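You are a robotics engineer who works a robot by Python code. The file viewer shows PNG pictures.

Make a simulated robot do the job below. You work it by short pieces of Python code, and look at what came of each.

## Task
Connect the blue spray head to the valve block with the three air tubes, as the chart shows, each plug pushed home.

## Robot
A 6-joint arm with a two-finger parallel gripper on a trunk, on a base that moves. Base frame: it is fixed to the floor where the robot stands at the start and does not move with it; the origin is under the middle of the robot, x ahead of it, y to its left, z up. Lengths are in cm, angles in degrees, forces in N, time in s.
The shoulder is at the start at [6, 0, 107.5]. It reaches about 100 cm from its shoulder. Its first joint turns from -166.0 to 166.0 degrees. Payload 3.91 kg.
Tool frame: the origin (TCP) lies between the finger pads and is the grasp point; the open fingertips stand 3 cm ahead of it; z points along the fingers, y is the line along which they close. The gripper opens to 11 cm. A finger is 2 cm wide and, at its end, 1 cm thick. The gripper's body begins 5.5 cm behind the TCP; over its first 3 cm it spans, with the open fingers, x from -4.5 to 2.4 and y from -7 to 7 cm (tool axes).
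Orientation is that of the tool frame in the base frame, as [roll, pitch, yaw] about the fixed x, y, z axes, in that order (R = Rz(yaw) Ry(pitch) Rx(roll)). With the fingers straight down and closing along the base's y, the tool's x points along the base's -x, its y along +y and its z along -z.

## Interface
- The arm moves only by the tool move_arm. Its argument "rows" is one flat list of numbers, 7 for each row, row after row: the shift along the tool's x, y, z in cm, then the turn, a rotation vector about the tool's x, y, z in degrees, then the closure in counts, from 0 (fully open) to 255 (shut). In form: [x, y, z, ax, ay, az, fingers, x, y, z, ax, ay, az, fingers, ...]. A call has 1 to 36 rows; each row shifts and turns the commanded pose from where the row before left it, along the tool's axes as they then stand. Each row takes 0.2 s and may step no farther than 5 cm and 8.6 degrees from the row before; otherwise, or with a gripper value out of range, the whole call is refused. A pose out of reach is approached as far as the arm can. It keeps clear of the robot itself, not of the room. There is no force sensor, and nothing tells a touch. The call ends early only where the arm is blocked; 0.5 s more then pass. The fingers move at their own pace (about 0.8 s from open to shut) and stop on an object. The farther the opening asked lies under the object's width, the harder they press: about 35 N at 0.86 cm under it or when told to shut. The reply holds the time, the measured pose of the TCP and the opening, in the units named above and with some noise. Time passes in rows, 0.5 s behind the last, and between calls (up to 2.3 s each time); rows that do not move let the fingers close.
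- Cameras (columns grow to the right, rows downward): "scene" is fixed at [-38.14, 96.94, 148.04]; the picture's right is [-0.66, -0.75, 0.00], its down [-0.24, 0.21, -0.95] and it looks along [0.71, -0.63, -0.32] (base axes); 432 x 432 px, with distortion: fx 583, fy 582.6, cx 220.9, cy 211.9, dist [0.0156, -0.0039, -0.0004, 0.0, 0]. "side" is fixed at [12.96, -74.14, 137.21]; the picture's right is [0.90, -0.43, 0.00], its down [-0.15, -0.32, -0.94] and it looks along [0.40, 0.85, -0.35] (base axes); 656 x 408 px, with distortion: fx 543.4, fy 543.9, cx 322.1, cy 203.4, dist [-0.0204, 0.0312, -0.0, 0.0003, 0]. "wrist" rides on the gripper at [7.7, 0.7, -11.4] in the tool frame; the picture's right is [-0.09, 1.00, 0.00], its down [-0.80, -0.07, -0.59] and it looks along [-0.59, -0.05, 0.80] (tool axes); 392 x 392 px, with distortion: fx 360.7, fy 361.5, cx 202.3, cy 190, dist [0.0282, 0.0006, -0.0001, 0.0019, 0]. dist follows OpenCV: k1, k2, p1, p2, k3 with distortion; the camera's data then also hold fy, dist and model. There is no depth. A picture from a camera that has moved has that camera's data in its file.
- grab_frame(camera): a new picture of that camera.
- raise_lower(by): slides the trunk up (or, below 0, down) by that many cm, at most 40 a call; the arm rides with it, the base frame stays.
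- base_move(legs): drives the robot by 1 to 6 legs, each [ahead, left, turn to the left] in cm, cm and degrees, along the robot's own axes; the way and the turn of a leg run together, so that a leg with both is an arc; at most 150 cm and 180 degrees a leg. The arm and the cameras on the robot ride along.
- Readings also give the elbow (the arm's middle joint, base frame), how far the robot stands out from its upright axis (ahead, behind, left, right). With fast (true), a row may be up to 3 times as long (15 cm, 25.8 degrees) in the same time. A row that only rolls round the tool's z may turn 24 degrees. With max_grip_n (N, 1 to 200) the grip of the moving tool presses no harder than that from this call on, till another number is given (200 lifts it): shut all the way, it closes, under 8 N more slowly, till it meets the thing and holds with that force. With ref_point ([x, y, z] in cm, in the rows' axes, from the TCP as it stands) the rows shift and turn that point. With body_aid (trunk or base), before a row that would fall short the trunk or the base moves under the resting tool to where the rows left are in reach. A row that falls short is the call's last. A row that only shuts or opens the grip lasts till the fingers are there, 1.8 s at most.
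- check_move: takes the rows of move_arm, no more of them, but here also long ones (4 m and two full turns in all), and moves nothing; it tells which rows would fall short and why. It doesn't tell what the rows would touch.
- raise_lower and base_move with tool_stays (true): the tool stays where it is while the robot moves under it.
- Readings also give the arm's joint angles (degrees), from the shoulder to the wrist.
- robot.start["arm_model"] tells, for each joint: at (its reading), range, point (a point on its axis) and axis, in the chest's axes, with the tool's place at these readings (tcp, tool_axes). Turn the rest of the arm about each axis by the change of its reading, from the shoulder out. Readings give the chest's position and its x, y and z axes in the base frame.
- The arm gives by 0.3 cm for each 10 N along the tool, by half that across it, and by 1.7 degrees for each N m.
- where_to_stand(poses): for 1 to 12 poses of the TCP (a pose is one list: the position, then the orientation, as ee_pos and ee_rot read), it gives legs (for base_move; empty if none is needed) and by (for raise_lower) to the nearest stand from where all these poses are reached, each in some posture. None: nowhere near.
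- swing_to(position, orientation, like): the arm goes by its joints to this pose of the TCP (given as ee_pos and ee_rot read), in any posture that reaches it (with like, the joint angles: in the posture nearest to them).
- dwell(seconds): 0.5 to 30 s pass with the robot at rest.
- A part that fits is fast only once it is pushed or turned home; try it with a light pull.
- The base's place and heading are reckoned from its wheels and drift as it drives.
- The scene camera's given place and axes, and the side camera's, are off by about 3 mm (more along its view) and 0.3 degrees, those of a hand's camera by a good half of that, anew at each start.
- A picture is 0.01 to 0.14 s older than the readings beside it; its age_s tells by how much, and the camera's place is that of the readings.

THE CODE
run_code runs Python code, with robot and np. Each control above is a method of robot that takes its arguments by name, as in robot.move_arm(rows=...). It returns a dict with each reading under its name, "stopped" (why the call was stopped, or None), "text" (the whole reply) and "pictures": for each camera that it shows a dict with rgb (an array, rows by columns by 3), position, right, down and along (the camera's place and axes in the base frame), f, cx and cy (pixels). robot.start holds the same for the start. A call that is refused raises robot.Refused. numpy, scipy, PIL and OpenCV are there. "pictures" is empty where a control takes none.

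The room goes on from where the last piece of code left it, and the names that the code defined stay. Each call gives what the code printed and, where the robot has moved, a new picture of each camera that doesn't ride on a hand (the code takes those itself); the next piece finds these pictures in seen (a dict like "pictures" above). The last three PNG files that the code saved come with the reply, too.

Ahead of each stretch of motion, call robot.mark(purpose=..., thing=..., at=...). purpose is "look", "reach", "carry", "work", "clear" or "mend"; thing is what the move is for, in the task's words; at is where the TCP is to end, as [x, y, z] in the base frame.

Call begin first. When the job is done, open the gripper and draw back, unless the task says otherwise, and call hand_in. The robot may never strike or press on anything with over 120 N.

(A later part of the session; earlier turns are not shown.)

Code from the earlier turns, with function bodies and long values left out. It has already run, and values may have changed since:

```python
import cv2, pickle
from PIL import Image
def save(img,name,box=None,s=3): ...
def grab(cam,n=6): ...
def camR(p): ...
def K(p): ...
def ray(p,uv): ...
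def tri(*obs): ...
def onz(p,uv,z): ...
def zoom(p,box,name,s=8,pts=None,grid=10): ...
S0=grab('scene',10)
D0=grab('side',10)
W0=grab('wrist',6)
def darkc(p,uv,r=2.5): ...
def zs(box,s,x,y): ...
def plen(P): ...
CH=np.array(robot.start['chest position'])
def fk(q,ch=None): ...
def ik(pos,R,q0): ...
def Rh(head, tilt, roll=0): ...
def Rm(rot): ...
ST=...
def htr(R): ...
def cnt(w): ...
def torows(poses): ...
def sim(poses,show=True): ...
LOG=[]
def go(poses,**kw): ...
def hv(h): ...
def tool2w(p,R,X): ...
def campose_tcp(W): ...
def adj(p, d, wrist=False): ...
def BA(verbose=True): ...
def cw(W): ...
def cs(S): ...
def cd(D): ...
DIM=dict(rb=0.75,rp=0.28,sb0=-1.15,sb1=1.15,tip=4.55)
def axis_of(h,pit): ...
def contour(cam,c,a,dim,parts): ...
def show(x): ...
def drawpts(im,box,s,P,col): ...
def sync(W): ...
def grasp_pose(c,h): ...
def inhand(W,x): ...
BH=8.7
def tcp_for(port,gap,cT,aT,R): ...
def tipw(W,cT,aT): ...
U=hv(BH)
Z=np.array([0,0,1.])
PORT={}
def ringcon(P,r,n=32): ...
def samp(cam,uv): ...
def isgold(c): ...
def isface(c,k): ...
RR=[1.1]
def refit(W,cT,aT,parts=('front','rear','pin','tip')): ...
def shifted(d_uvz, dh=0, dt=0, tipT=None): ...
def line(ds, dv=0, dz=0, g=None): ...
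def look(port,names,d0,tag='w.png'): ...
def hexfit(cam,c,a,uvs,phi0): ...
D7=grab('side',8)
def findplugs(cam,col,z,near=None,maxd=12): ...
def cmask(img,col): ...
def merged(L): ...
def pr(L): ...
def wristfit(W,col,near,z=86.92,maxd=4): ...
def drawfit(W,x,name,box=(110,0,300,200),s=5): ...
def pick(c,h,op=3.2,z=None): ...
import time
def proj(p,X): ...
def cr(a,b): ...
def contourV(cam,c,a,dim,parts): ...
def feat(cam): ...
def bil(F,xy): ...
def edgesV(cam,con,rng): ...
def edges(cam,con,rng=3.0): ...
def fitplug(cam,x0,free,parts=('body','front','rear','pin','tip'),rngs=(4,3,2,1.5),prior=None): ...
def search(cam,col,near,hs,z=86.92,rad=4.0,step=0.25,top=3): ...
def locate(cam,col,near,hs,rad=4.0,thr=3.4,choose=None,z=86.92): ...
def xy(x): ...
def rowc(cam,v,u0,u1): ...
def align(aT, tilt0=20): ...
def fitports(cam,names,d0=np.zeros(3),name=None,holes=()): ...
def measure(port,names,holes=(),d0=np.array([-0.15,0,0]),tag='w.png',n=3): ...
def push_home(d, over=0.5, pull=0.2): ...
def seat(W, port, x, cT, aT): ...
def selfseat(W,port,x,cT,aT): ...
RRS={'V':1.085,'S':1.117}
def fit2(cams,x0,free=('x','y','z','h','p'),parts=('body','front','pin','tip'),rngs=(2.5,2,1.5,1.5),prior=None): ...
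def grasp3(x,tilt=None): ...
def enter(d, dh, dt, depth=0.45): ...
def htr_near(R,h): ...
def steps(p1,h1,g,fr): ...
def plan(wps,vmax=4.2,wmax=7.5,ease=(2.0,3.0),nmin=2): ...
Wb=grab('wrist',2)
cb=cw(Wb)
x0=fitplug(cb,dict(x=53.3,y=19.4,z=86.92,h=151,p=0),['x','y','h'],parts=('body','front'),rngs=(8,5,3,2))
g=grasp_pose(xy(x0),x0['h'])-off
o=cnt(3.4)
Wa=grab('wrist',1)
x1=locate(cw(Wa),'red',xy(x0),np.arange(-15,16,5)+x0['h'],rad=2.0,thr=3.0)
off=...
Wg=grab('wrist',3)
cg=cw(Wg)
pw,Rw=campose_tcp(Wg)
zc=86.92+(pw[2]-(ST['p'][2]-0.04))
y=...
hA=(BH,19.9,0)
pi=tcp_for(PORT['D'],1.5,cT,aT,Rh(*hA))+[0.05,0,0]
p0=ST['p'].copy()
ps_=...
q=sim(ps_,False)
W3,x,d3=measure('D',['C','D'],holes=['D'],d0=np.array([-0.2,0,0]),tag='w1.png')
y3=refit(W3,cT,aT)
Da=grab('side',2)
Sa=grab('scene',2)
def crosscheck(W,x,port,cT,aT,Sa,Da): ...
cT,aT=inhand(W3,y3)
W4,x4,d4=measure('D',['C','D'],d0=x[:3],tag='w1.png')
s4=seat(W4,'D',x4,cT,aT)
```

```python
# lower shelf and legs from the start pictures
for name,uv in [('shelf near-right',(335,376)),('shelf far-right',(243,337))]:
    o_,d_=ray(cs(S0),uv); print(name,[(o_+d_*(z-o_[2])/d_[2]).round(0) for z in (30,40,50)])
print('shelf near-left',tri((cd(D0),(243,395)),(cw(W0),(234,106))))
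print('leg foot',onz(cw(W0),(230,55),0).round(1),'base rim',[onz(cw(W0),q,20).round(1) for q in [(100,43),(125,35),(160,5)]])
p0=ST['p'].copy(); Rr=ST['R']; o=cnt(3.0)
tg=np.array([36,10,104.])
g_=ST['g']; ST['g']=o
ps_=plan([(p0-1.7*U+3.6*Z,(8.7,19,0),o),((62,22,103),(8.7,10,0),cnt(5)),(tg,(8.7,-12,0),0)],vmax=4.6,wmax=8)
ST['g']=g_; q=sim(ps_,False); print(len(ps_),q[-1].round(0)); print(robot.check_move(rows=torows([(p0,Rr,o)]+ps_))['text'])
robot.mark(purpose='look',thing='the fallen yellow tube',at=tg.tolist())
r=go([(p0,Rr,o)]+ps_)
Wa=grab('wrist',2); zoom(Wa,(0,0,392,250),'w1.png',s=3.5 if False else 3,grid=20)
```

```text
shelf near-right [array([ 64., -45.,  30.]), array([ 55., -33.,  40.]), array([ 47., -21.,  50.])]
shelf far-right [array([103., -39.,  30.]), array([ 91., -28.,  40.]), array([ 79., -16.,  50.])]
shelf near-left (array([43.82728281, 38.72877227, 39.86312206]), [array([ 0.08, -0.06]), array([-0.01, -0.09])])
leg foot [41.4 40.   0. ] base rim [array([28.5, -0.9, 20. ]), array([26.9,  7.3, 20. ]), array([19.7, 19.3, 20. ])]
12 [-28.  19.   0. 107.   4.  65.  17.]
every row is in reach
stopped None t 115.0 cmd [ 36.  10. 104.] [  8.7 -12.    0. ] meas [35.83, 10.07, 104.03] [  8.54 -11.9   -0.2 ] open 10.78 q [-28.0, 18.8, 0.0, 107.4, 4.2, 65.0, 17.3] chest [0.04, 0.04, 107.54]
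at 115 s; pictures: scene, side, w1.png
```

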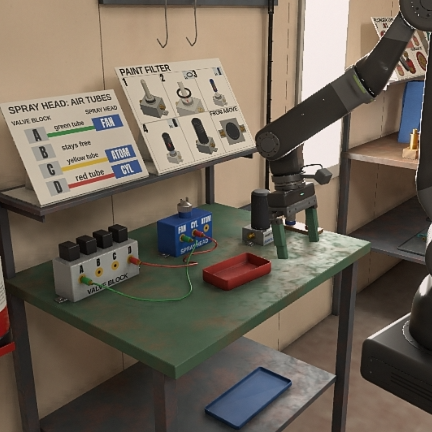

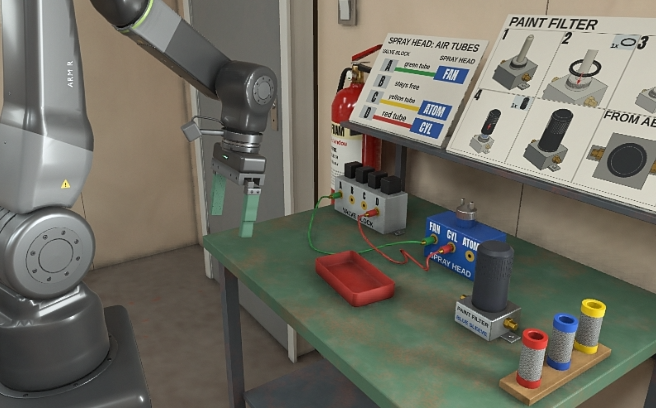

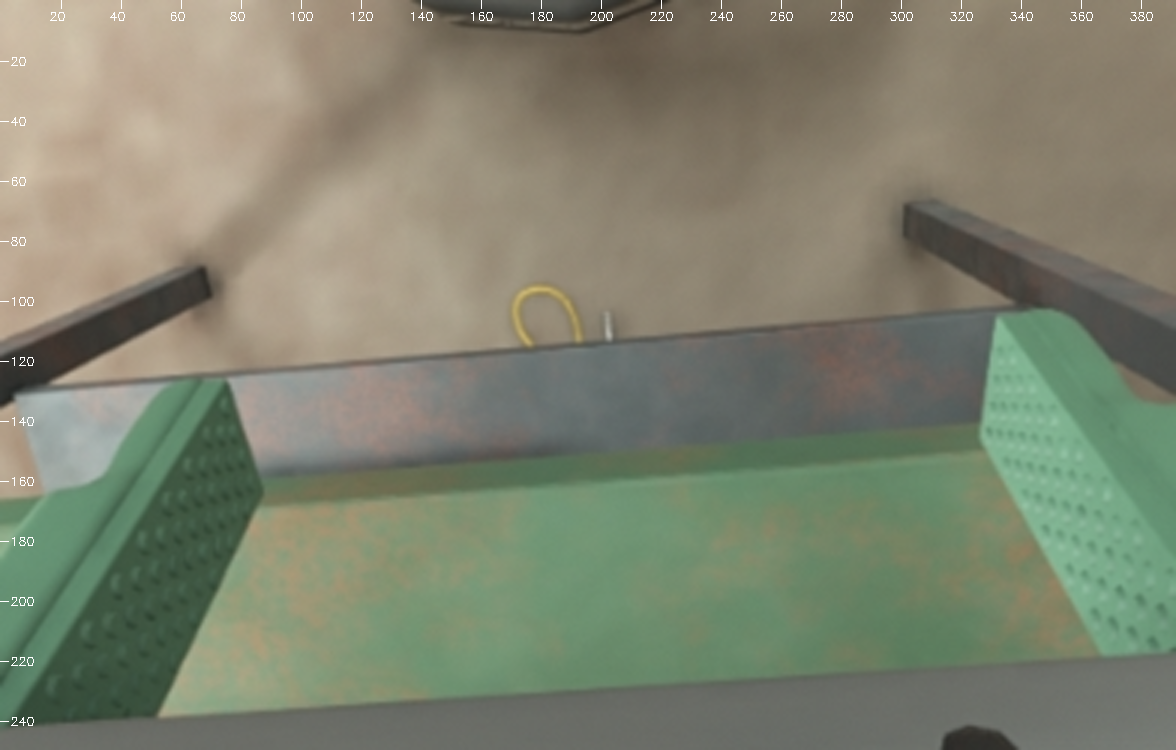

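```python
ca=cw(Wa)
for n_,uv in [('apex',(179,95.7)),('left',(171.5,104)),('l2',(176.5,115)),('r2',(192.7,113)),('pin',(202,103)),('pin2',(202.7,113))]: print(n_,onz(ca,uv,0.4).round(1))
print('shelf edge',[onz(ca,uv,39.9).round(1) for uv in [(5,130),(200,114),(325,103)]],'legs',[onz(ca,uv,0).round(1) for uv in [(68,88),(70,98),(301,68),(301,78)]])
zoom(Wa,(150,80,230,130),'a.png',s=12)
def armclear(q,ch):
    p,R,P=fk(q,ch); out={}
    # distance of the arm's centre line from the shelf's front edge (bench frame u, z)
    uE=np.array([48.4,8,0])@U
    pts_=np.vstack([np.linspace(P[3],P[4],5),np.linspace(P[4],P[5],12),np.linspace(P[5],p,8)])
    du=np.minimum(pts_@U-uE,0); dz=np.where(pts_[:,2]>40,pts_[:,2]-40,np.maximum(37.5-pts_[:,2],0))
    return np.hypot(du,dz).min()
for back in (18,22,26):
    ch=CH+[-back,0,-49]
    for tcp,h,t in [((56,7,3.3),9,35),((62,9,3.3),9,45),((66,9,3.3),9,50),((35,7,3.3),9,20),((30,7,3.3),170,20),((28,6,35),9,15)]:
        q,e=ik(np.array(tcp)-(ch-CH),Rh(h,t),[-15,100,0,50,0,30,0 if h<90 else -150]); print(back,tcp,h,t,q.round(0),round(e,2),round(armclear(q,ch),1))
```

```text
apex [51.9  1.6  0.4]
left [54.6 -0.7  0.4]
l2 [58.   1.   0.4]
r2 [57.1  6.2  0.4]
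pin [53.7  9.   0.4]
pin2 [56.8  9.4  0.4]
shelf edge [array([ 54.6, -33.3,  39.9]), array([48.2,  9. , 39.9]), array([44.3, 34.9, 39.9])] legs [array([ 51.9, -33.6,   0. ]), array([ 55. , -33.2,   0. ]), array([41.4, 38.4,  0. ]), array([44.3, 39. ,  0. ])]
18 (56, 7, 3.3) 9 35 [-11. 102.   0.  45.  26.  -2. -24.] 0.13 12.0
18 (62, 9, 3.3) 9 45 [-12. 108.   0.  32.  26.  -5. -24.] 0.0 11.9
18 (66, 9, 3.3) 9 50 [-10. 112.   0.  19.  43.  -2. -42.] 0.01 11.8
18 (35, 7, 3.3) 9 20 [-18.  96.   0.  79.  11. -15.  -3.] 0.0 21.4
18 (30, 7, 3.3) 170 20 [ -14.   96.    0.   65.   13.   38. -167.] 0.0 15.5
18 (28, 6, 35) 9 15 [-18.  49.   0. 116.  -9.   1.  17.] 0.75 20.6
22 (56, 7, 3.3) 9 35 [-11. 106.   0.  39.  -8.   1.  10.] 0.32 14.2
22 (62, 9, 3.3) 9 45 [-11. 113.   0.  22.  -4.   0.   6.] 0.58 14.9
22 (66, 9, 3.3) 9 50 [-11. 122.   0.   3. -19.   5.  21.] 0.0 17.2
22 (35, 7, 3.3) 9 20 [-16.  96.   0.  72.  17.  -8. -10.] 0.0 22.6
22 (30, 7, 3.3) 170 20 [ -13.   98.    0.   57.   11.   44. -166.] 0.0 16.6
22 (28, 6, 35) 9 15 [-16.  50.   0. 112. -27.   3.  34.] 0.17 20.6
26 (56, 7, 3.3) 9 35 [-10. 110.   0.  26.  -5.  10.   6.] 0.0 15.6
26 (62, 9, 3.3) 9 45 [-11. 122.   0.  -1.  -6.  14.   8.] 0.0 17.7
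26 (66, 9, 3.3) 9 50 [-11. 128.   0. -14.  -1.  16.   2.] 2.54 18.6
26 (35, 7, 3.3) 9 20 [-14.  96.   0.  65.  18.  -2. -13.] 0.4 23.7
26 (30, 7, 3.3) 170 20 [ -12.   99.    0.   49.   10.   51. -165.] 0.0 17.6
26 (28, 6, 35) 9 15 [-16.  52.   0. 103.  -9.  11.  16.] 0.0 20.6
at 115 s; pictures: a.png
```

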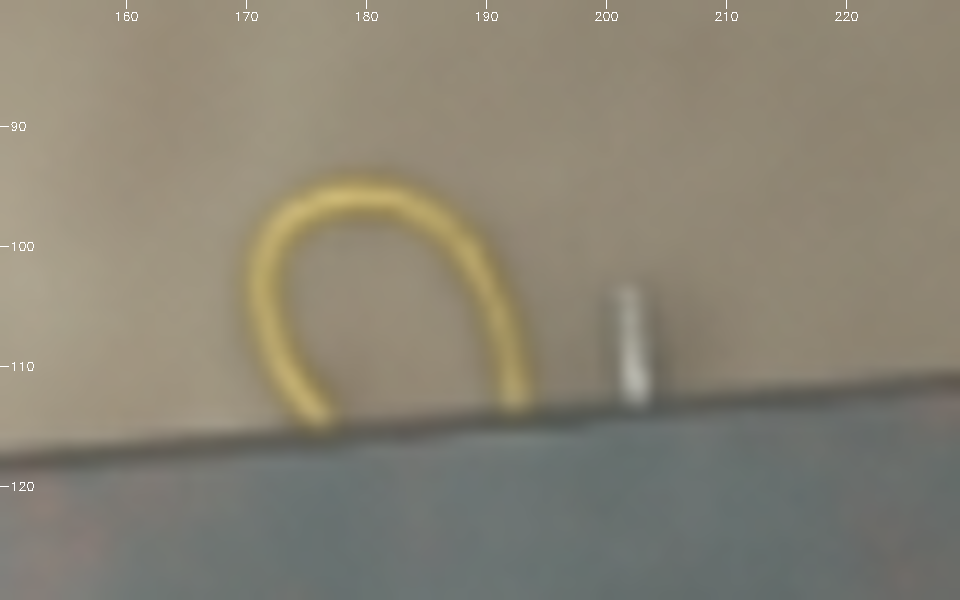

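```python
def resync(r):
    ST['p']=np.array(r['ee_pos'],float); ST['R']=Rm(r['ee_rot']); ST['q']=np.array(r['joint angles']); ST['ch']=np.array(r['chest position']); ST['r']=r
    print('stopped',r['stopped'],'t',r['t'],'ee',r['ee_pos'],htr(ST['R']).round(2),'robot',r['robot x, y, heading'],'chest',r['chest position'],'trunk',r['trunk travel left (down, up)'],'q',r['joint angles'])
robot.mark(purpose='mend',thing='pick up the fallen yellow tube',at=[55,9,3.3])
r=robot.base_move(legs=[[-23,0,0]]); resync(r)
if r['stopped'] is None:
    r=robot.raise_lower(by=-40); resync(r)
    r=robot.raise_lower(by=-8.5); resync(r)
    ps_=plan([((28,9,41),(8.7,-2,0),cnt(9)),((41,8,23),(8.7,8,0),cnt(8))],vmax=4.6)
    q=sim(ps_); print([round(armclear(x,ST['ch']),1) for x in q]); ck=robot.check_move(rows=torows(ps_))['text']; print(ck)
```

```text
stopped None t 117.0 ee [12.55, 10.06, 103.91] [  8.54 -11.9   -0.2 ] robot [-23.61, -0.01, -0.2] chest [-23.18, 0.06, 107.5] trunk [-49.0, 5.0] q [-28.0, 18.9, 0.0, 107.4, 4.2, 65.0, 17.4]
stopped None t 122.4 ee [12.37, 10.05, 64.07] [  8.54 -11.9   -0.2 ] robot [-23.62, -0.01, -0.2] chest [-23.3, 0.23, 67.4] trunk [-9.0, 45.0] q [-28.0, 18.8, 0.0, 107.3, 4.2, 65.2, 17.4]
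stopped None t 124.0 ee [12.47, 10.14, 55.52] [  8.54 -11.9   -0.2 ] robot [-23.62, -0.01, -0.2] chest [-23.3, 0.05, 59.03] trunk [-0.5, 53.5] q [-28.1, 18.8, 0.0, 107.3, 4.2, 65.2, 17.4]
[13.4 10.1 54.8] [  9. -11.  -0.] 3 [-28.  20.   0. 107.   4.  64.  17.] 0.0
[16.   9.9 52.6] [  9. -10.  -0.] 12 [-26.  25.   0. 105.   3.  59.  15.] 0.0
[19.5  9.6 49.6] [ 9. -8. -0.] 23 [-24.  31.   0. 103.   2.  54.  13.] 0.0
[22.8  9.4 46.5] [ 9. -6. -0.] 33 [-22.  37.   0. 100.   2.  49.  12.] 0.0
[26.   9.1 43.2] [ 9. -3. -0.] 41 [-20.  42.   0.  97.   1.  44.  11.] 0.0
[29.1  8.9 39.8] [ 9. -1.  0.] 48 [-19.  48.   0.  93.   0.  40.  10.] 0.0
[32.   8.7 36.2] [9. 1. 0.] 54 [-18.  54.   0.  90.  -0.  36.   9.] 0.0
[34.7  8.5 32.6] [9. 3. 0.] 60 [-17.  59.   0.  85.  -1.  32.   8.] 0.0
[37.4  8.3 28.8] [9. 5. 0.] 64 [-16.  65.   0.  81.  -1.  29.   8.] 0.0
[39.4  8.1 25.6] [9. 7. 0.] 67 [-15.  70.   0.  77.  -2.  27.   8.] 0.0
[40.6  8.  23.7] [9. 8. 0.] 69 [-15.  73.   0.  74.  -2.  26.   7.] 0.0
[41.  8. 23.] [9. 8. 0.] 69 [-14.  74.   0.  73.  -2.  25.   7.] 0.0
[np.float64(37.4), np.float64(34.1), np.float64(29.9), np.float64(25.9), np.float64(22.2), np.float64(19.0), np.float64(16.2), np.float64(13.7), np.float64(11.6), np.float64(10.2), np.float64(9.5), np.float64(9.4)]
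every row is in reach
at 125 s; pictures: scene, side
```

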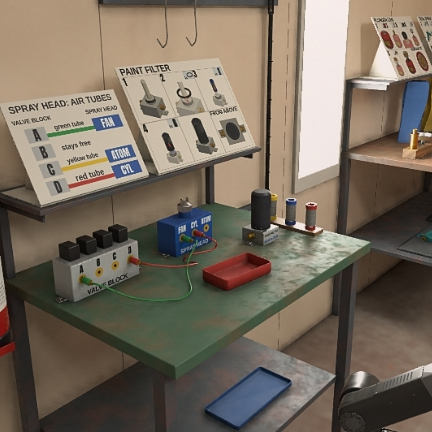

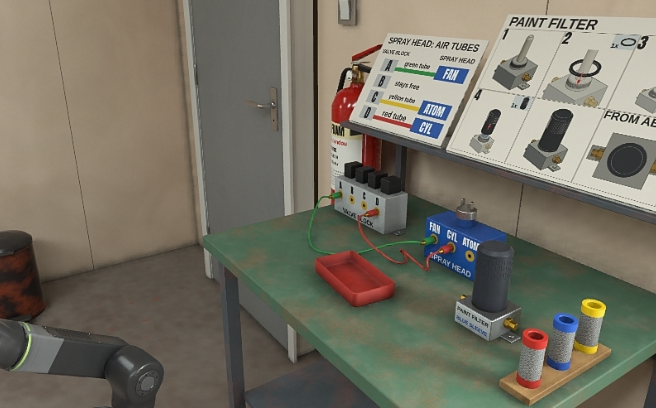

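```python
robot.mark(purpose='mend',thing='pick up the fallen yellow tube',at=[55,9,3.3])
ps_=plan([((28,9,41),(8.7,0,0),cnt(10)),((41,8,22),(8.7,16,0),cnt(9))],vmax=4.6)
q=sim(ps_,False); print([round(float(armclear(x,ST['ch'])),1) for x in q],q[-1].round(0))
r=go(ps_)
Wa=grab('wrist',3); zoom(Wa,(0,0,392,250),'w1.png',s=3,grid=20); Wb=grab('wrist',1); print(np.abs(Wa['rgb'].astype(int)-Wb['rgb']).max())
```

```text
[37.5, 34.5, 30.6, 26.8, 23.3, 20.2, 17.5, 15.3, 13.5, 12.2, 11.6, 11.4, 11.4] [-15.  74.   0.  79.  -9.  11.  14.]
stopped None t 128.6 cmd [41.  8. 22.] [ 8.7 16.   0. ] meas [41.15, 8.05, 22.02] [ 8.53 16.1   0.1 ] open 9.07 q [-14.6, 74.0, 0.0, 78.8, -8.4, 11.3, 14.1] chest [-23.33, 0.21, 58.99]
169
at 129 s; pictures: scene, side, w1.png
```

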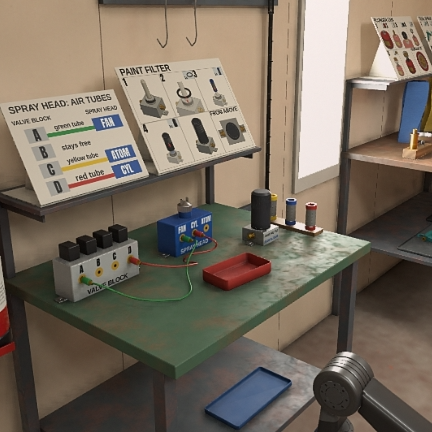

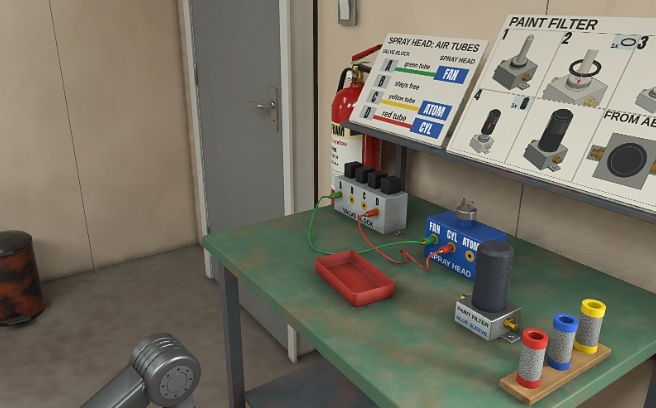

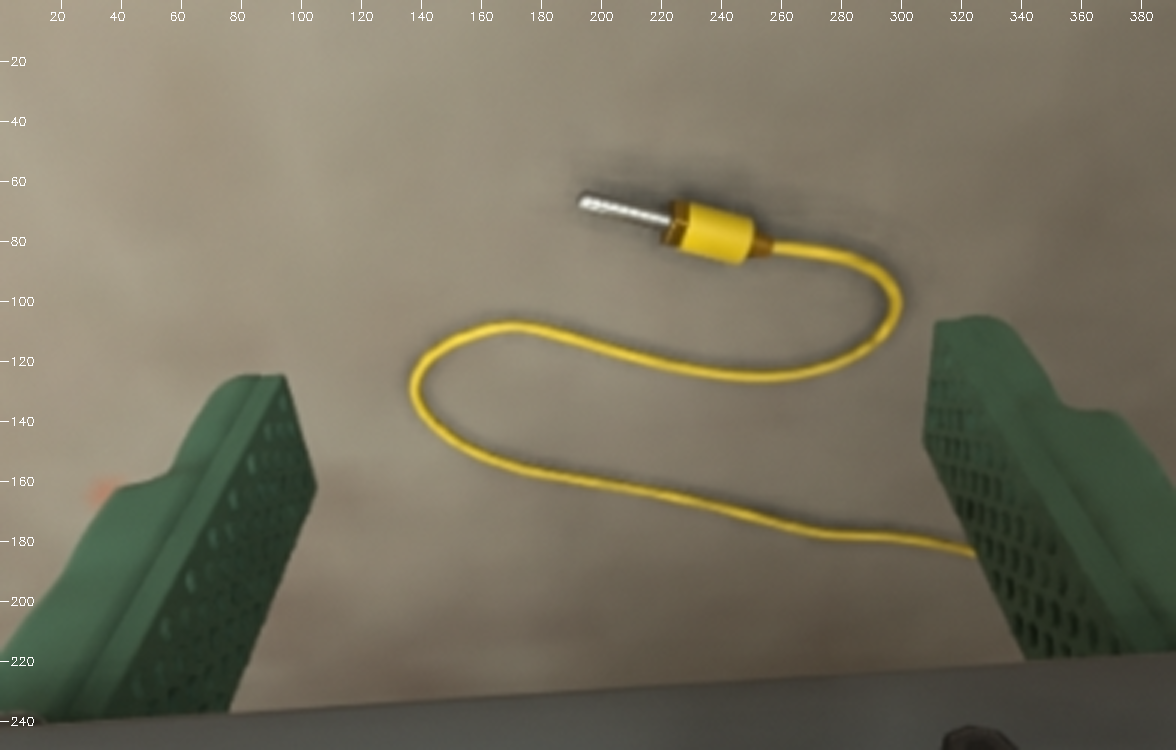

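```python
FZ=0.0
for W in (Wa,Wb):
    x0=locate(cw(W),'yellow',(49.5,12),range(-140,-59,10),rad=4,thr=2.5,z=0.755)
    x1=fitplug(cw(W),x0,['x','y','z','h'],rngs=(2,1.5)); show(x1)
print([onz(cw(Wa),q,0.25).round(1).tolist() for q in [(298,100),(250,125),(170,108),(138,130),(180,157),(270,177),(324,184)]])
def armclear(q,ch,det=False):
    p,R,P=fk(q,ch); uE=np.array([48.4,8,0])@U
    pts_=np.vstack([np.linspace(P[3],P[4],5),np.linspace(P[4],P[5],12),np.linspace(P[5],p,8)])
    du=np.minimum(pts_@U-uE,0); dz=np.where(pts_[:,2]>40,pts_[:,2]-40,np.maximum(37.5-pts_[:,2],0))
    return float(np.hypot(du,dz).min())
for tcp,h,t in [((49.5,10,3.3),-90,20),((49.5,10,6),-90,20),((49.5,10,8.3),-90,20),((46,10,9),-90,20),((52,8,3.3),-70,20),((52,8,6),-70,20),((49,10,6),-120,20),((53,5,6),-45,20),((56,3,6),-30,20)]:
    q,e=ik(np.array(tcp)-(ST['ch']-CH),Rh(h,t),[-15,100,0,50,-30,30,90]); print(tcp,h,t,q.round(0),round(e,2),round(armclear(q,ST['ch']),1),fk(q,ST['ch'])[2][5].round(1))
zoom(seen['scene'],(290,330,432,432),'s1.png',s=6)
```

```text
[([51.75, 12.25, 0.76], -110.0, 5.28), ([52.0, 13.75, 0.76], -90.0, 4.35), ([52.75, 15.75, 0.76], -80.0, 3.38)]
{'rb': 0.755, 'rp': 0.3, 'sb0': -1.07, 'sb1': 1.07, 'tip': 4.75, 'x': 51.699, 'y': 12.441, 'z': 0.755, 'h': -104.378, 'p': 0.0, 'rms': 0.943, 'med': 0.289}
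{'rb': 0.755, 'rp': 0.3, 'sb0': -1.07, 'sb1': 1.07, 'tip': 4.75, 'x': 53.369, 'y': 12.793, 'z': -1.673, 'h': -103.815, 'p': 0.0, 'rms': 0.769, 'med': 0.522}
[([51.5, 12.5, 0.76], -90.0, 5.31), ([51.0, 14.0, 0.76], -110.0, 3.86), ([51.25, 11.0, 0.76], -120.0, 3.58)]
{'rb': 0.755, 'rp': 0.3, 'sb0': -1.07, 'sb1': 1.07, 'tip': 4.75, 'x': 51.41, 'y': 12.24, 'z': 0.755, 'h': -95.129, 'p': 0.0, 'rms': 0.919, 'med': 0.621}
{'rb': 0.755, 'rp': 0.3, 'sb0': -1.07, 'sb1': 1.07, 'tip': 4.75, 'x': 52.277, 'y': 12.397, 'z': -0.514, 'h': -97.843, 'p': 0.0, 'rms': 0.609, 'med': 0.331}
[[54.6, 19.4, 0.2], [58.2, 14.9, 0.3], [56.2, 5.9, 0.3], [59.5, 2.3, 0.3], [63.8, 7.1, 0.2], [67.3, 19.1, 0.2], [68.5, 26.9, 0.3]]
(49.5, 10, 3.3) -90 20 [-19. 114.   0.  13. -21.  62. 121.] 0.0 11.7 [49.5 17.  22.6]
(49.5, 10, 6) -90 20 [-19. 109.   0.  21. -22.  60. 122.] 0.0 9.0 [49.5 17.  25.3]
(49.5, 10, 8.3) -90 20 [-19. 105.   0.  26. -22.  58. 122.] 0.0 6.9 [49.5 17.  27.6]
(46, 10, 9) -90 20 [-20.  99.   0.  39. -24.  51. 127.] 0.0 7.6 [46.  17.  28.3]
(52, 8, 3.3) -70 20 [-17. 113.   0.  16. -25.  53. 103.] 0.0 11.6 [49.6 14.6 22.6]
(52, 8, 6) -70 20 [-17. 108.   0.  23. -26.  51. 104.] 0.0 9.0 [49.6 14.6 25.3]
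(49, 10, 6) -120 20 [-18. 116.   0.   2. -14.  78. 143.] 0.0 9.2 [52.5 16.1 25.3]
(53, 5, 6) -45 20 [-13. 105.   0.  33. -30.  35.  82.] 0.0 9.5 [48.  10.  25.3]
(56, 3, 6) -30 20 [-10. 106.   0.  27. -24.  34.  59.] 0.0 9.0 [49.9  6.5 25.3]
at 129 s; pictures: s1.png
```

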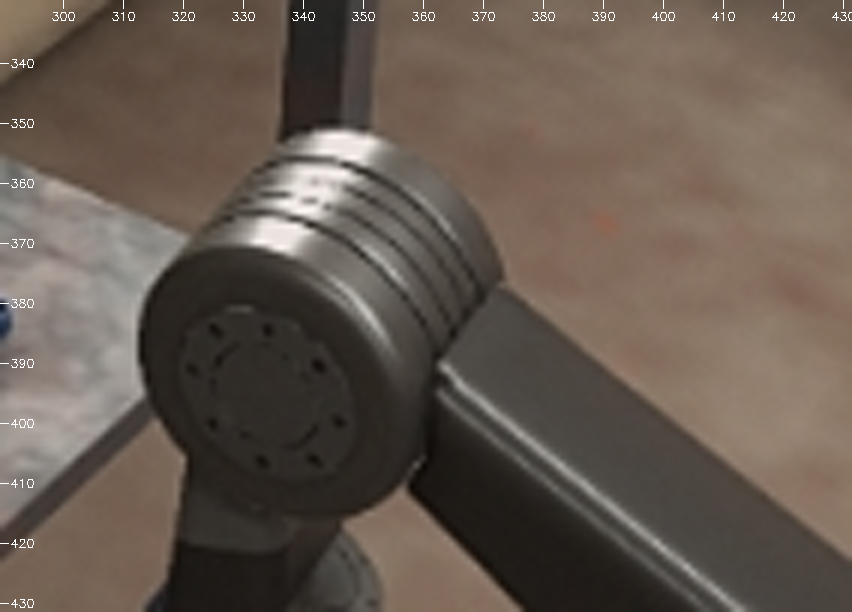

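```python
q_=np.array(LOG[[i for i,l in enumerate(LOG) if abs(l[2]['t']-73.5)<0.05][0]][2]['joint angles'])
rr=LOG[-1][2]
cam=cd(seen['side']); p_,R_,P_=fk(np.array(rr['joint angles']),rr['chest position'])
camD=cd(D7); r7=[l[2] for l in LOG if abs(l[2]['t']-18.2)<0.05][0]; p_,R_,P_=fk(np.array(r7['joint angles']),r7['chest position'])
im=zoom(D7,(170,0,500,280),None,s=4,grid=0)
for Pq in list(np.linspace(P_[3],P_[4],3))+list(np.linspace(P_[4],P_[5],5))[1:]:
    uv=proj(camD,Pq)[0]; sc_=543.4/((Pq-camD['position'])@camR(camD)[2])
    cv2.circle(im,(int((uv[0]-170+.5)*4),int((uv[1]+.5)*4)),int(5*sc_*4),(255,0,255),1)
Image.fromarray(im).save('a.png')
ch=ST['ch']+[5,0,0]
for tcp,h,t in [((51.5,13,3.3),-98,20),((51.5,13,6),-98,20),((47,13,7),-98,20),((43,13,10),-80,20),((41,11,15),-40,20),((53,10,6),-80,20),((54,13,3.3),-100,20)]:
    q,e=ik(np.array(tcp)-(ch-CH),Rh(h,t),[-15,100,0,50,-30,30,90]); print(tcp,h,t,q.round(0),round(e,2),round(armclear(q,ch),1),fk(q,ch)[2][5].round(1))
```

```text
(51.5, 13, 3.3) -98 20 [-22. 111.   0.  19. -20.  61. 132.] 0.0 9.1 [52.5 19.9 22.6]
(51.5, 13, 6) -98 20 [-22. 107.   0.  26. -20.  60. 132.] 0.0 6.5 [52.5 19.9 25.3]
(47, 13, 7) -98 20 [-24. 100.   0.  42. -22.  51. 138.] 0.0 7.0 [48.  19.9 26.3]
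(43, 13, 10) -80 20 [-25.  92.   0.  63. -34.  36. 135.] 0.0 8.7 [41.8 19.9 29.3]
(41, 11, 15) -40 20 [-18.  83.   0.  86. -90.  17. 147.] 0.0 11.9 [35.6 15.5 34.3]
(53, 10, 6) -80 20 [-20. 105.   0.  32. -26.  50. 118.] 0.0 6.6 [51.8 16.9 25.3]
(54, 13, 3.3) -100 20 [-21. 119.   0.   1. -18.  72. 129.] 0.0 10.2 [55.2 19.9 22.6]
at 129 s; pictures: a.png
```

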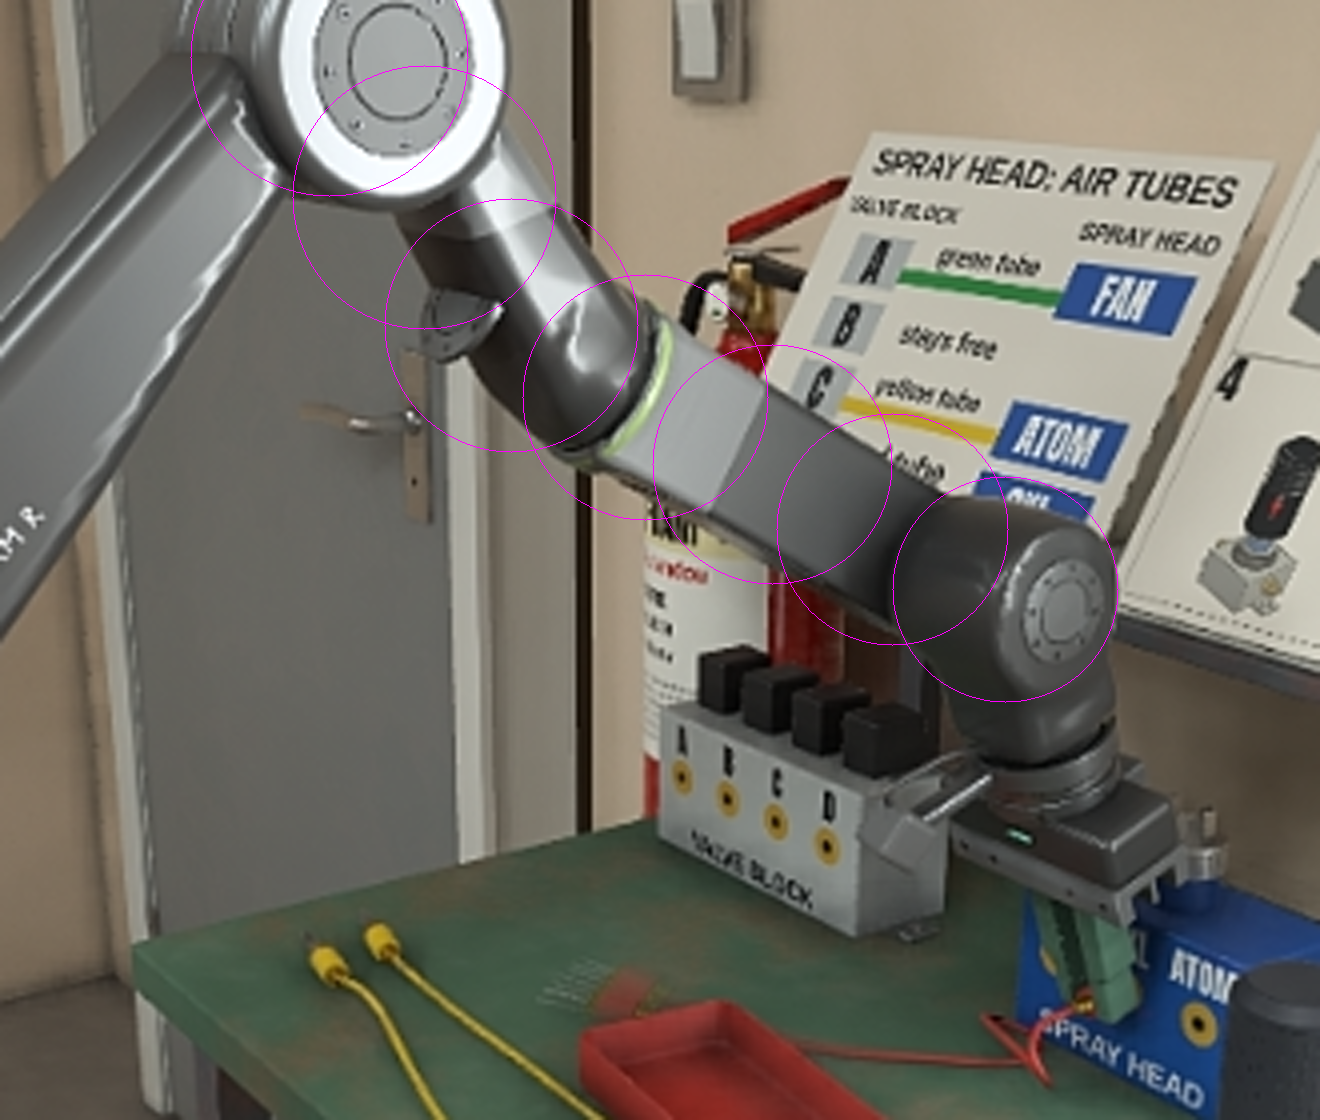

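```python
Wa=grab('wrist',1); x0=locate(cw(Wa),'yellow',(51.5,11),range(-150,-39,10),rad=5,thr=3.0,z=0.755); drawfit(Wa,x0,'w0.png',(60,0,350,220),3)
if x0:
    h0=float(np.clip(x0['h'],-115,-60)); tg=grasp_pose(xy(x0),h0); tg[2]=6.0; tg[0]=min(tg[0]-4.5,46.5); tg[1]-=1.0
    ps_=plan([((41.3,9.5,16),(-30,7,0),cnt(7.5)),((42.5,tg[1],8.5),(h0+18,16,0),cnt(5.5)),(tg,(h0,20,0),cnt(5))],vmax=4.2,wmax=8.3)
    q=sim(ps_,False); cl=[round(armclear(x,ST['ch']),1) for x in q]; print(cl,np.abs(np.diff(q,axis=0)).max(0).round(0),q[:,5].min())
    if min(cl)>7:
        robot.mark(purpose='mend',thing='pick up the fallen yellow tube',at=[round(x0['x'],1),round(x0['y'],1),3.3])
        r=go(ps_)
        Wb=grab('wrist',1); x1=locate(cw(Wb),'yellow',xy(x0),range(-150,-29,10),rad=5,thr=3.0,z=0.755); drawfit(Wb,x1,'w1.png',(0,0,392,240),3)
        Wc=grab('wrist',1); x2=locate(cw(Wc),'yellow',xy(x1 or x0),range(-150,-29,10),rad=3,thr=3.0,z=0.755)
```

```text
[([50.0, 10.5, 0.76], -90.0, 5.4), ([50.0, 16.0, 0.76], -110.0, 4.23), ([50.25, 13.0, 0.76], -70.0, 4.22)]
{'rb': 0.755, 'rp': 0.3, 'sb0': -1.07, 'sb1': 1.07, 'tip': 4.75, 'x': 49.962, 'y': 10.771, 'z': 0.755, 'h': -85.884, 'p': 0.0, 'rms': 1.226, 'med': 1.085}
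[11.3, 10.8, 10.3, 9.6, 9.3, 8.9, 8.9, 9.4, 10.0, 10.7, 11.1, 11.0, 10.7, 10.4, 10.4] [ 1.  3.  0.  7.  6.  6. 14.] 12.311501894173462
stopped None t 134.9 cmd [45.4  10.69  6.  ] [-85.88  20.     0.  ] meas [45.51, 10.75, 5.93] [-85.83  19.9    0.19] open 5.06 q [-21.0, 102.5, 0.0, 37.9, -25.9, 48.3, 125.7] chest [-23.32, 0.23, 58.99]
[([48.46, 8.77, 0.76], -90.0, 4.25), ([47.71, 11.02, 0.76], -50.0, 3.85), ([47.21, 13.02, 0.76], -90.0, 3.4)]
{'rb': 0.755, 'rp': 0.3, 'sb0': -1.07, 'sb1': 1.07, 'tip': 4.75, 'x': 48.425, 'y': 8.855, 'z': 0.755, 'h': -85.41, 'p': 0.0, 'rms': 1.107, 'med': 0.768}
[([48.18, 8.11, 0.76], -90.0, 4.48), ([48.18, 6.61, 0.76], -100.0, 3.43), ([46.43, 11.86, 0.76], -80.0, 3.21)]
{'rb': 0.755, 'rp': 0.3, 'sb0': -1.07, 'sb1': 1.07, 'tip': 4.75, 'x': 48.139, 'y': 8.132, 'z': 0.755, 'h': -88.334, 'p': 0.0, 'rms': 1.216, 'med': 1.173}
at 136 s; pictures: scene, side, w0.png, w1.png
```

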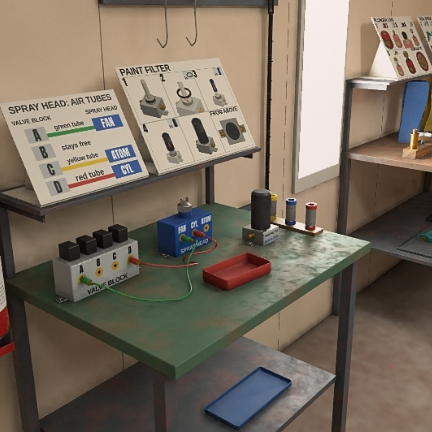

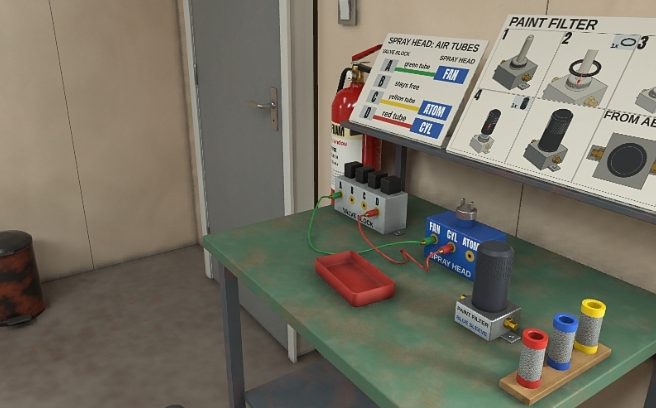

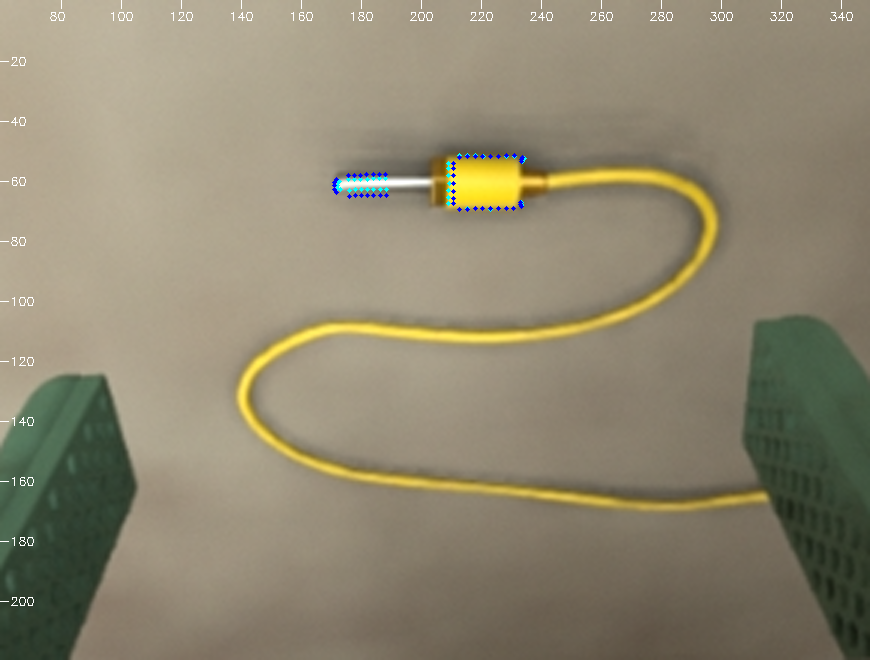

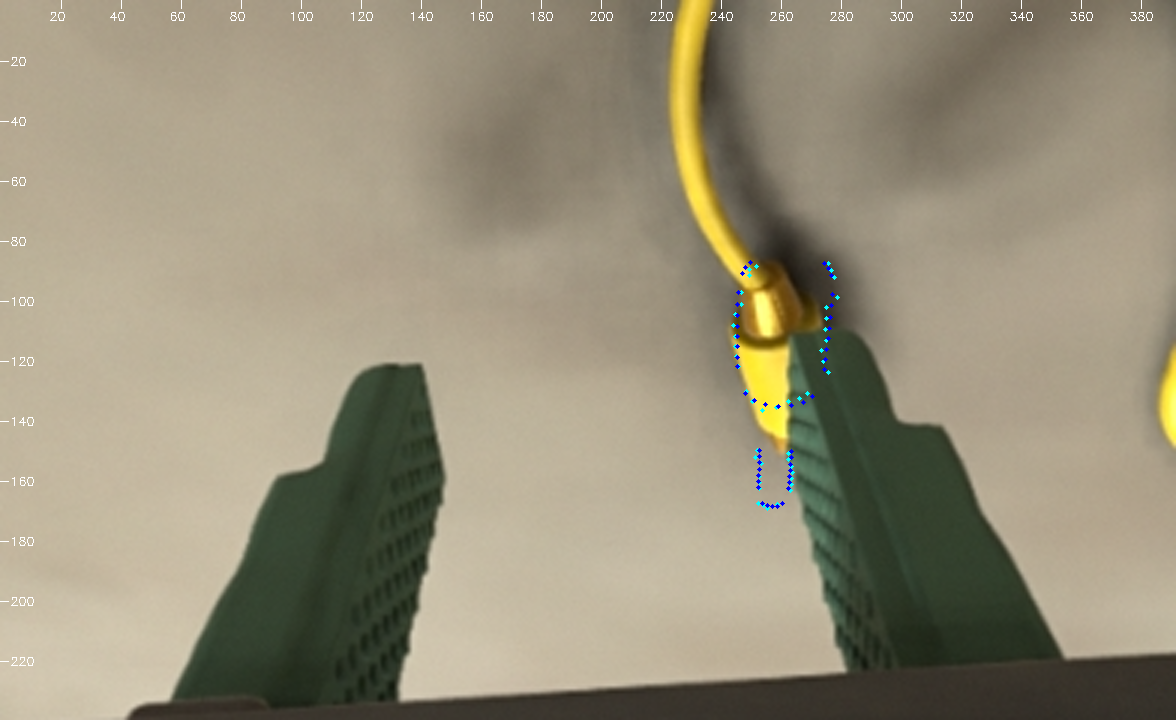

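```python
def edgescore(cam,x,parts=('body','front','rear','pin','tip')):
    con=contourV(cam,np.array([x['x'],x['y'],x['z']]),axis_of(x['h'],x['p']),x,parts); P,Po,Pt=[proj(cam,c) for c in con]
    T=Pt-P; T/=np.linalg.norm(T,axis=1,keepdims=True); N=np.c_[-T[:,1],T[:,0]]; F=feat(cam)
    g=np.linalg.norm(bil(F,P+1.2*N)-bil(F,P-1.2*N),axis=1); return float(np.minimum(g,45).mean())
def locate2(cam,col,near,hs,rad=3.0,z=0.755):
    L=search(cam,col,near,hs,rad=rad,z=z,top=2); best=None
    for o in L[:1]+[o for o in L[1:] if o['score']>L[0]['score']-0.5]:
        for ds in (-0.6,0,0.7):
            for dh in (-7,7):
                c=o['c']+ds*hv(o['h']); x=fitplug(cam,dict(x=c[0],y=c[1],z=z,h=o['h']+dh,p=0),['x','y','h'],rngs=(7,4,2))
                x['es']=edgescore(cam,x); x['ss']=float(o['score'])
                if best is None or x['es']>best['es']: best=x
    show(best); return best
t0=time.time()
xs=[locate2(cw(W),'yellow',n,range(-110,-39,10)) for W,n in ((Wa,(50,10.5)),(Wb,(48.5,8.5)),(Wc,(48.5,8.5)))]; print(time.time()-t0)
ims=[]
for W,x in zip((Wb,Wc),xs[1:]):
    box=(190,50,320,200); im=zoom(W,box,None,s=5); drawpts(im,box,5,x['P'],(0,0,255)); ims.append(im)
Image.fromarray(np.hstack(ims)).save('a.png')
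for tcp,h in [((47,5.4,6),-60),((47,5.4,3.3),-60),((49,4,6),-50),((49,4,3.3),-50),((50,6,3.3),-70),((45,4,6),-45)]:
    q,e=ik(np.array(tcp)-(ST['ch']-CH),Rh(h,20),ST['q']); print(tcp,h,q.round(0),round(e,2),round(armclear(q,ST['ch']),1))
```

```text
{'rb': 0.755, 'rp': 0.3, 'sb0': -1.07, 'sb1': 1.07, 'tip': 4.75, 'x': 49.982, 'y': 10.689, 'z': 0.755, 'h': -79.335, 'p': 0.0, 'rms': 0.639, 'med': 0.471, 'es': 31.538, 'ss': 5.403}
{'rb': 0.755, 'rp': 0.3, 'sb0': -1.07, 'sb1': 1.07, 'tip': 4.75, 'x': 47.658, 'y': 10.347, 'z': 0.755, 'h': -76.432, 'p': 0.0, 'rms': 0.954, 'med': 0.696, 'es': 26.571, 'ss': 3.73}
{'rb': 0.755, 'rp': 0.3, 'sb0': -1.07, 'sb1': 1.07, 'tip': 4.75, 'x': 48.301, 'y': 7.362, 'z': 0.755, 'h': -70.112, 'p': 0.0, 'rms': 1.162, 'med': 0.468, 'es': 22.266, 'ss': 4.755}
0.9379165172576904
(47, 5.4, 6) -60 [-15. 100.   0.  47. -38.  33. 107.] 0.0 11.5
(47, 5.4, 3.3) -60 [-15. 104.   0.  43. -37.  33. 107.] 0.0 13.4
(49, 4, 6) -50 [-13. 101.   0.  46. -38.  30.  96.] 0.0 11.1
(49, 4, 3.3) -50 [-13. 105.   0.  41. -37.  30.  95.] 0.0 13.0
(50, 6, 3.3) -70 [-16. 109.   0.  28. -28.  46. 106.] 0.0 11.8
(45, 4, 6) -45 [-12.  98.   0.  59. -55.  21. 109.] 0.0 13.8
at 136 s; pictures: a.png
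```

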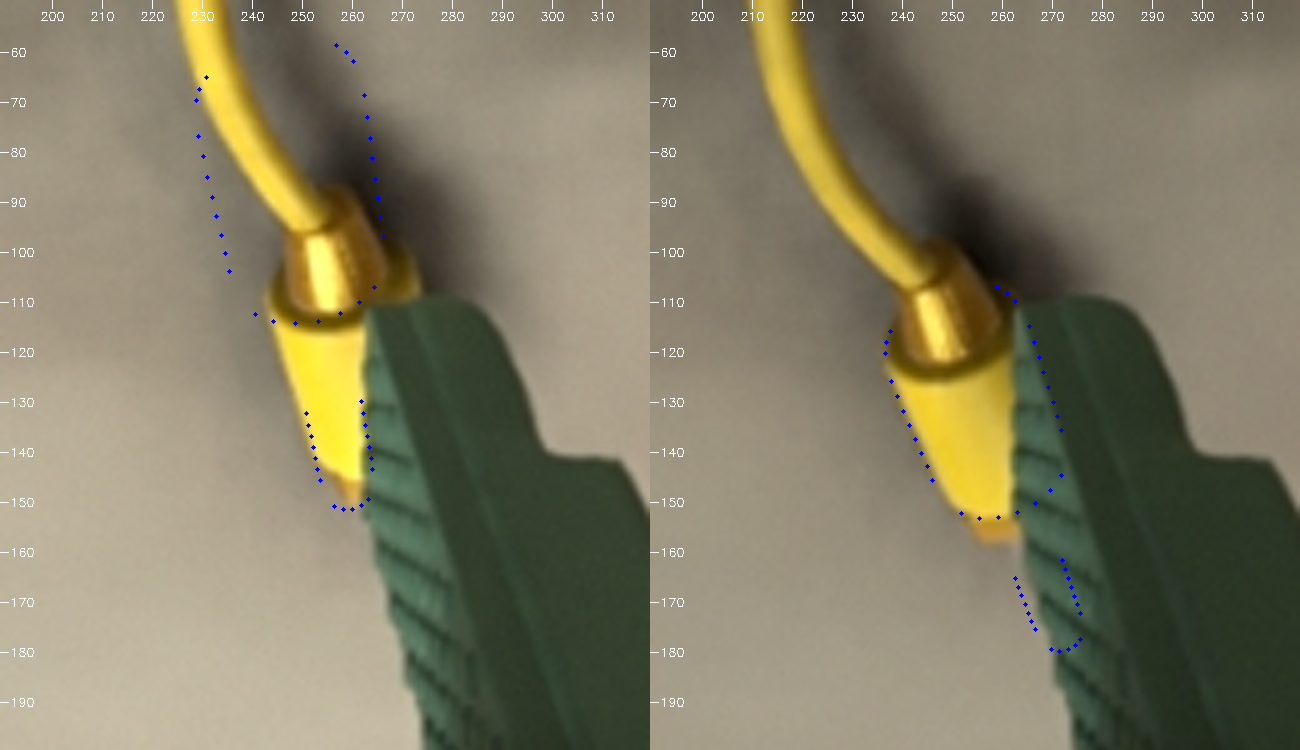

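```python
def region(cam,x):
    c=np.array([x['x'],x['y'],x['z']]); a=axis_of(x['h'],x['p']); w=cam['position']-c; w=w-a*(w@a); w/=np.linalg.norm(w); n=cr(a,w)
    def gold(P):
        col=bil(cam['rgb'].astype(np.float32),proj(cam,P)); return float(((col[:,2]/(col.sum(1)+1)<0.22)&(col[:,0]>=col[:,1])).mean())
    ins=gold([c+a*s+0.45*w+0.55*k*n for s in(-.8,-.3,.3,.8) for k in(-1,0,1)]+[c+a*1.35+.75*w])
    out=gold([c+a*s+1.0*k*n for s in(-.6,0,.6) for k in(-1,1)]+[c+a*s+0.3*w for s in (3.3,3.7,4.1)]+[c+a*2.1+0.75*w])
    return ins-out
def locate2(cam,col,near,hs,rad=3.0,z=0.755):
    L=search(cam,col,near,hs,rad=rad,z=z,top=1); best=None; o=L[0]
    for ds,dh in ((-0.5,0),(0,-7),(0,7),(0.7,-7),(0.7,7)):
        c=o['c']+ds*hv(o['h']); x=fitplug(cam,dict(x=c[0],y=c[1],z=z,h=o['h']+dh,p=0),['x','y','h'],rngs=(7,4,2))
        x['reg']=region(cam,x); x['es']=edgescore(cam,x)+30*x['reg']; x['ss']=float(o['score'])
        if best is None or x['es']>best['es']: best=x
    show({k:v for k,v in best.items() if k not in DIM}); return best
locate2(cw(Wa),'yellow',(50,10.5),range(-110,-39,10)); locate2(cw(Wc),'yellow',(48.5,8),range(-110,-39,10))
def moveto(g,h,op,vm=3.5,wm=7.0,nmin=2):
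    h0=htr_near(ST['R'],h)[0]; n=max(nmin,int(np.ceil(1.25*max(np.linalg.norm(g-ST['p'])/vm,abs(h-h0)/wm))))
    fr=[0.5*(0.5-0.5*np.cos(np.pi*(i+1)/n))+0.5*(i+1)/n for i in range(n)]
    return steps(g,(h,20,0),cnt(op),fr)
def safe(ps):
    q=sim([ps[-1]],False)[0]; c=armclear(q,ST['ch']); print('clear',round(c,1),'elbow',round(q[3],1)); return c>6 and q[3]>6
def chase(c_pred,h_pred,v,zf,op=5.0,check=safe,tag='w1.png',zlow=2.7):
    # hover over the predicted place, look, and grip if the plug is between the fingers
    for it in range(3):
        g=grasp_pose(c_pred,h_pred); g[2]=zf+3.27+zlow; ps=moveto(g,h_pred,op)
        if not check(ps): return False
        r=go(ps); W=grab('wrist',1); x=locate2(cw(W),'yellow',c_pred,np.arange(-24,25,8)+h_pred,rad=2.75,z=zf+0.755); drawfit(W,x,tag,(60,0,350,220),4)
        if x['reg']<0.7: return False
        e=xy(x)-np.r_[c_pred[:2],0]; a=hv(x['h'])
        if np.linalg.norm(e)<1.6 and abs(x['h']-h_pred)<13:
            off=(campose_tcp(W)[0]-ST['p'])*[1,1,0]; c=xy(x)+a*(v@a)*1.15+(v-a*(v@a))*0.7
            g=grasp_pose(c,x['h'])-off; g[2]=zf+3.27; ps=steps(g,(x['h'],20,0),cnt(op-1.0),[0.55,1.0])
            if not check(ps): return False
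            r=go(ps+[(g,ps[-1][1],255)]); return 1.2<r['opening']<1.55
        c_pred=xy(x)+v*1.3; h_pred=x['h']
    return False
robot.mark(purpose='mend',thing='pick up the fallen yellow tube',at=[47,5,3.3])
W=grab('wrist',1); x0=locate2(cw(W),'yellow',(47.4,5.1),range(-100,-29,10),rad=3.5); drawfit(W,x0,'w0.png',(60,0,350,240),3)
if x0['reg']>0.7:
    v=0.6*(xy(x0)-np.array([48.3,7.4,0]))/3.0+0.4*0.7*hv(x0['h']); cp=xy(x0)+v*1.6; hp=x0['h']+2
else: v=np.array([-0.1,-0.7,0]); cp=np.array([47.2,4.3,0]); hp=-62
print(v,cp,hp)
ok=chase(cp,hp,v,0.0); print('gripped',ok)
Wg=grab('wrist',2); zoom(Wg,(100,50,300,250),'w2.png',s=5,grid=20)
```

```text
{'x': 49.982, 'y': 10.689, 'z': 0.755, 'h': -79.335, 'p': 0.0, 'rms': 0.639, 'med': 0.471, 'reg': 1.0, 'es': 61.538, 'ss': 5.403}
{'x': 48.301, 'y': 7.362, 'z': 0.755, 'h': -70.112, 'p': 0.0, 'rms': 1.162, 'med': 0.468, 'reg': 0.615, 'es': 40.727, 'ss': 4.755}
{'x': 47.858, 'y': 8.263, 'z': 0.755, 'h': -73.604, 'p': 0.0, 'rms': 1.195, 'med': 1.11, 'reg': 0.669, 'es': 39.811, 'ss': 4.465}
[-0.1 -0.7  0. ] [47.2  4.3  0. ] -62
clear 11.5 elbow 47.4
stopped None t 137.7 cmd [46.77  5.11  5.97] [-62.  20.   0.] meas [46.69, 5.22, 5.99] [-61.7  19.7   0. ] open 5.06 q [-15.3, 100.2, 0.0, 47.3, -36.7, 33.4, 108.1] chest [-23.32, 0.21, 58.99]
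{'x': 48.065, 'y': 4.863, 'z': 0.755, 'h': -61.344, 'p': 0.0, 'rms': 0.765, 'med': 0.557, 'reg': 1.0, 'es': 58.511, 'ss': 5.125}
clear 13.1 elbow 40.8
stopped None t 139.7 cmd [47.59  4.8   3.27] [-61.34  20.     0.  ] meas [47.66, 4.86, 3.22] [-61.3   20.1    0.28] open 1.35 q [-14.9, 104.7, 0.0, 40.9, -35.7, 34.6, 106.0] chest [-23.32, 0.21, 58.99]
gripped True
at 140 s; pictures: scene, side, w0.png, w1.png, w2.png
```

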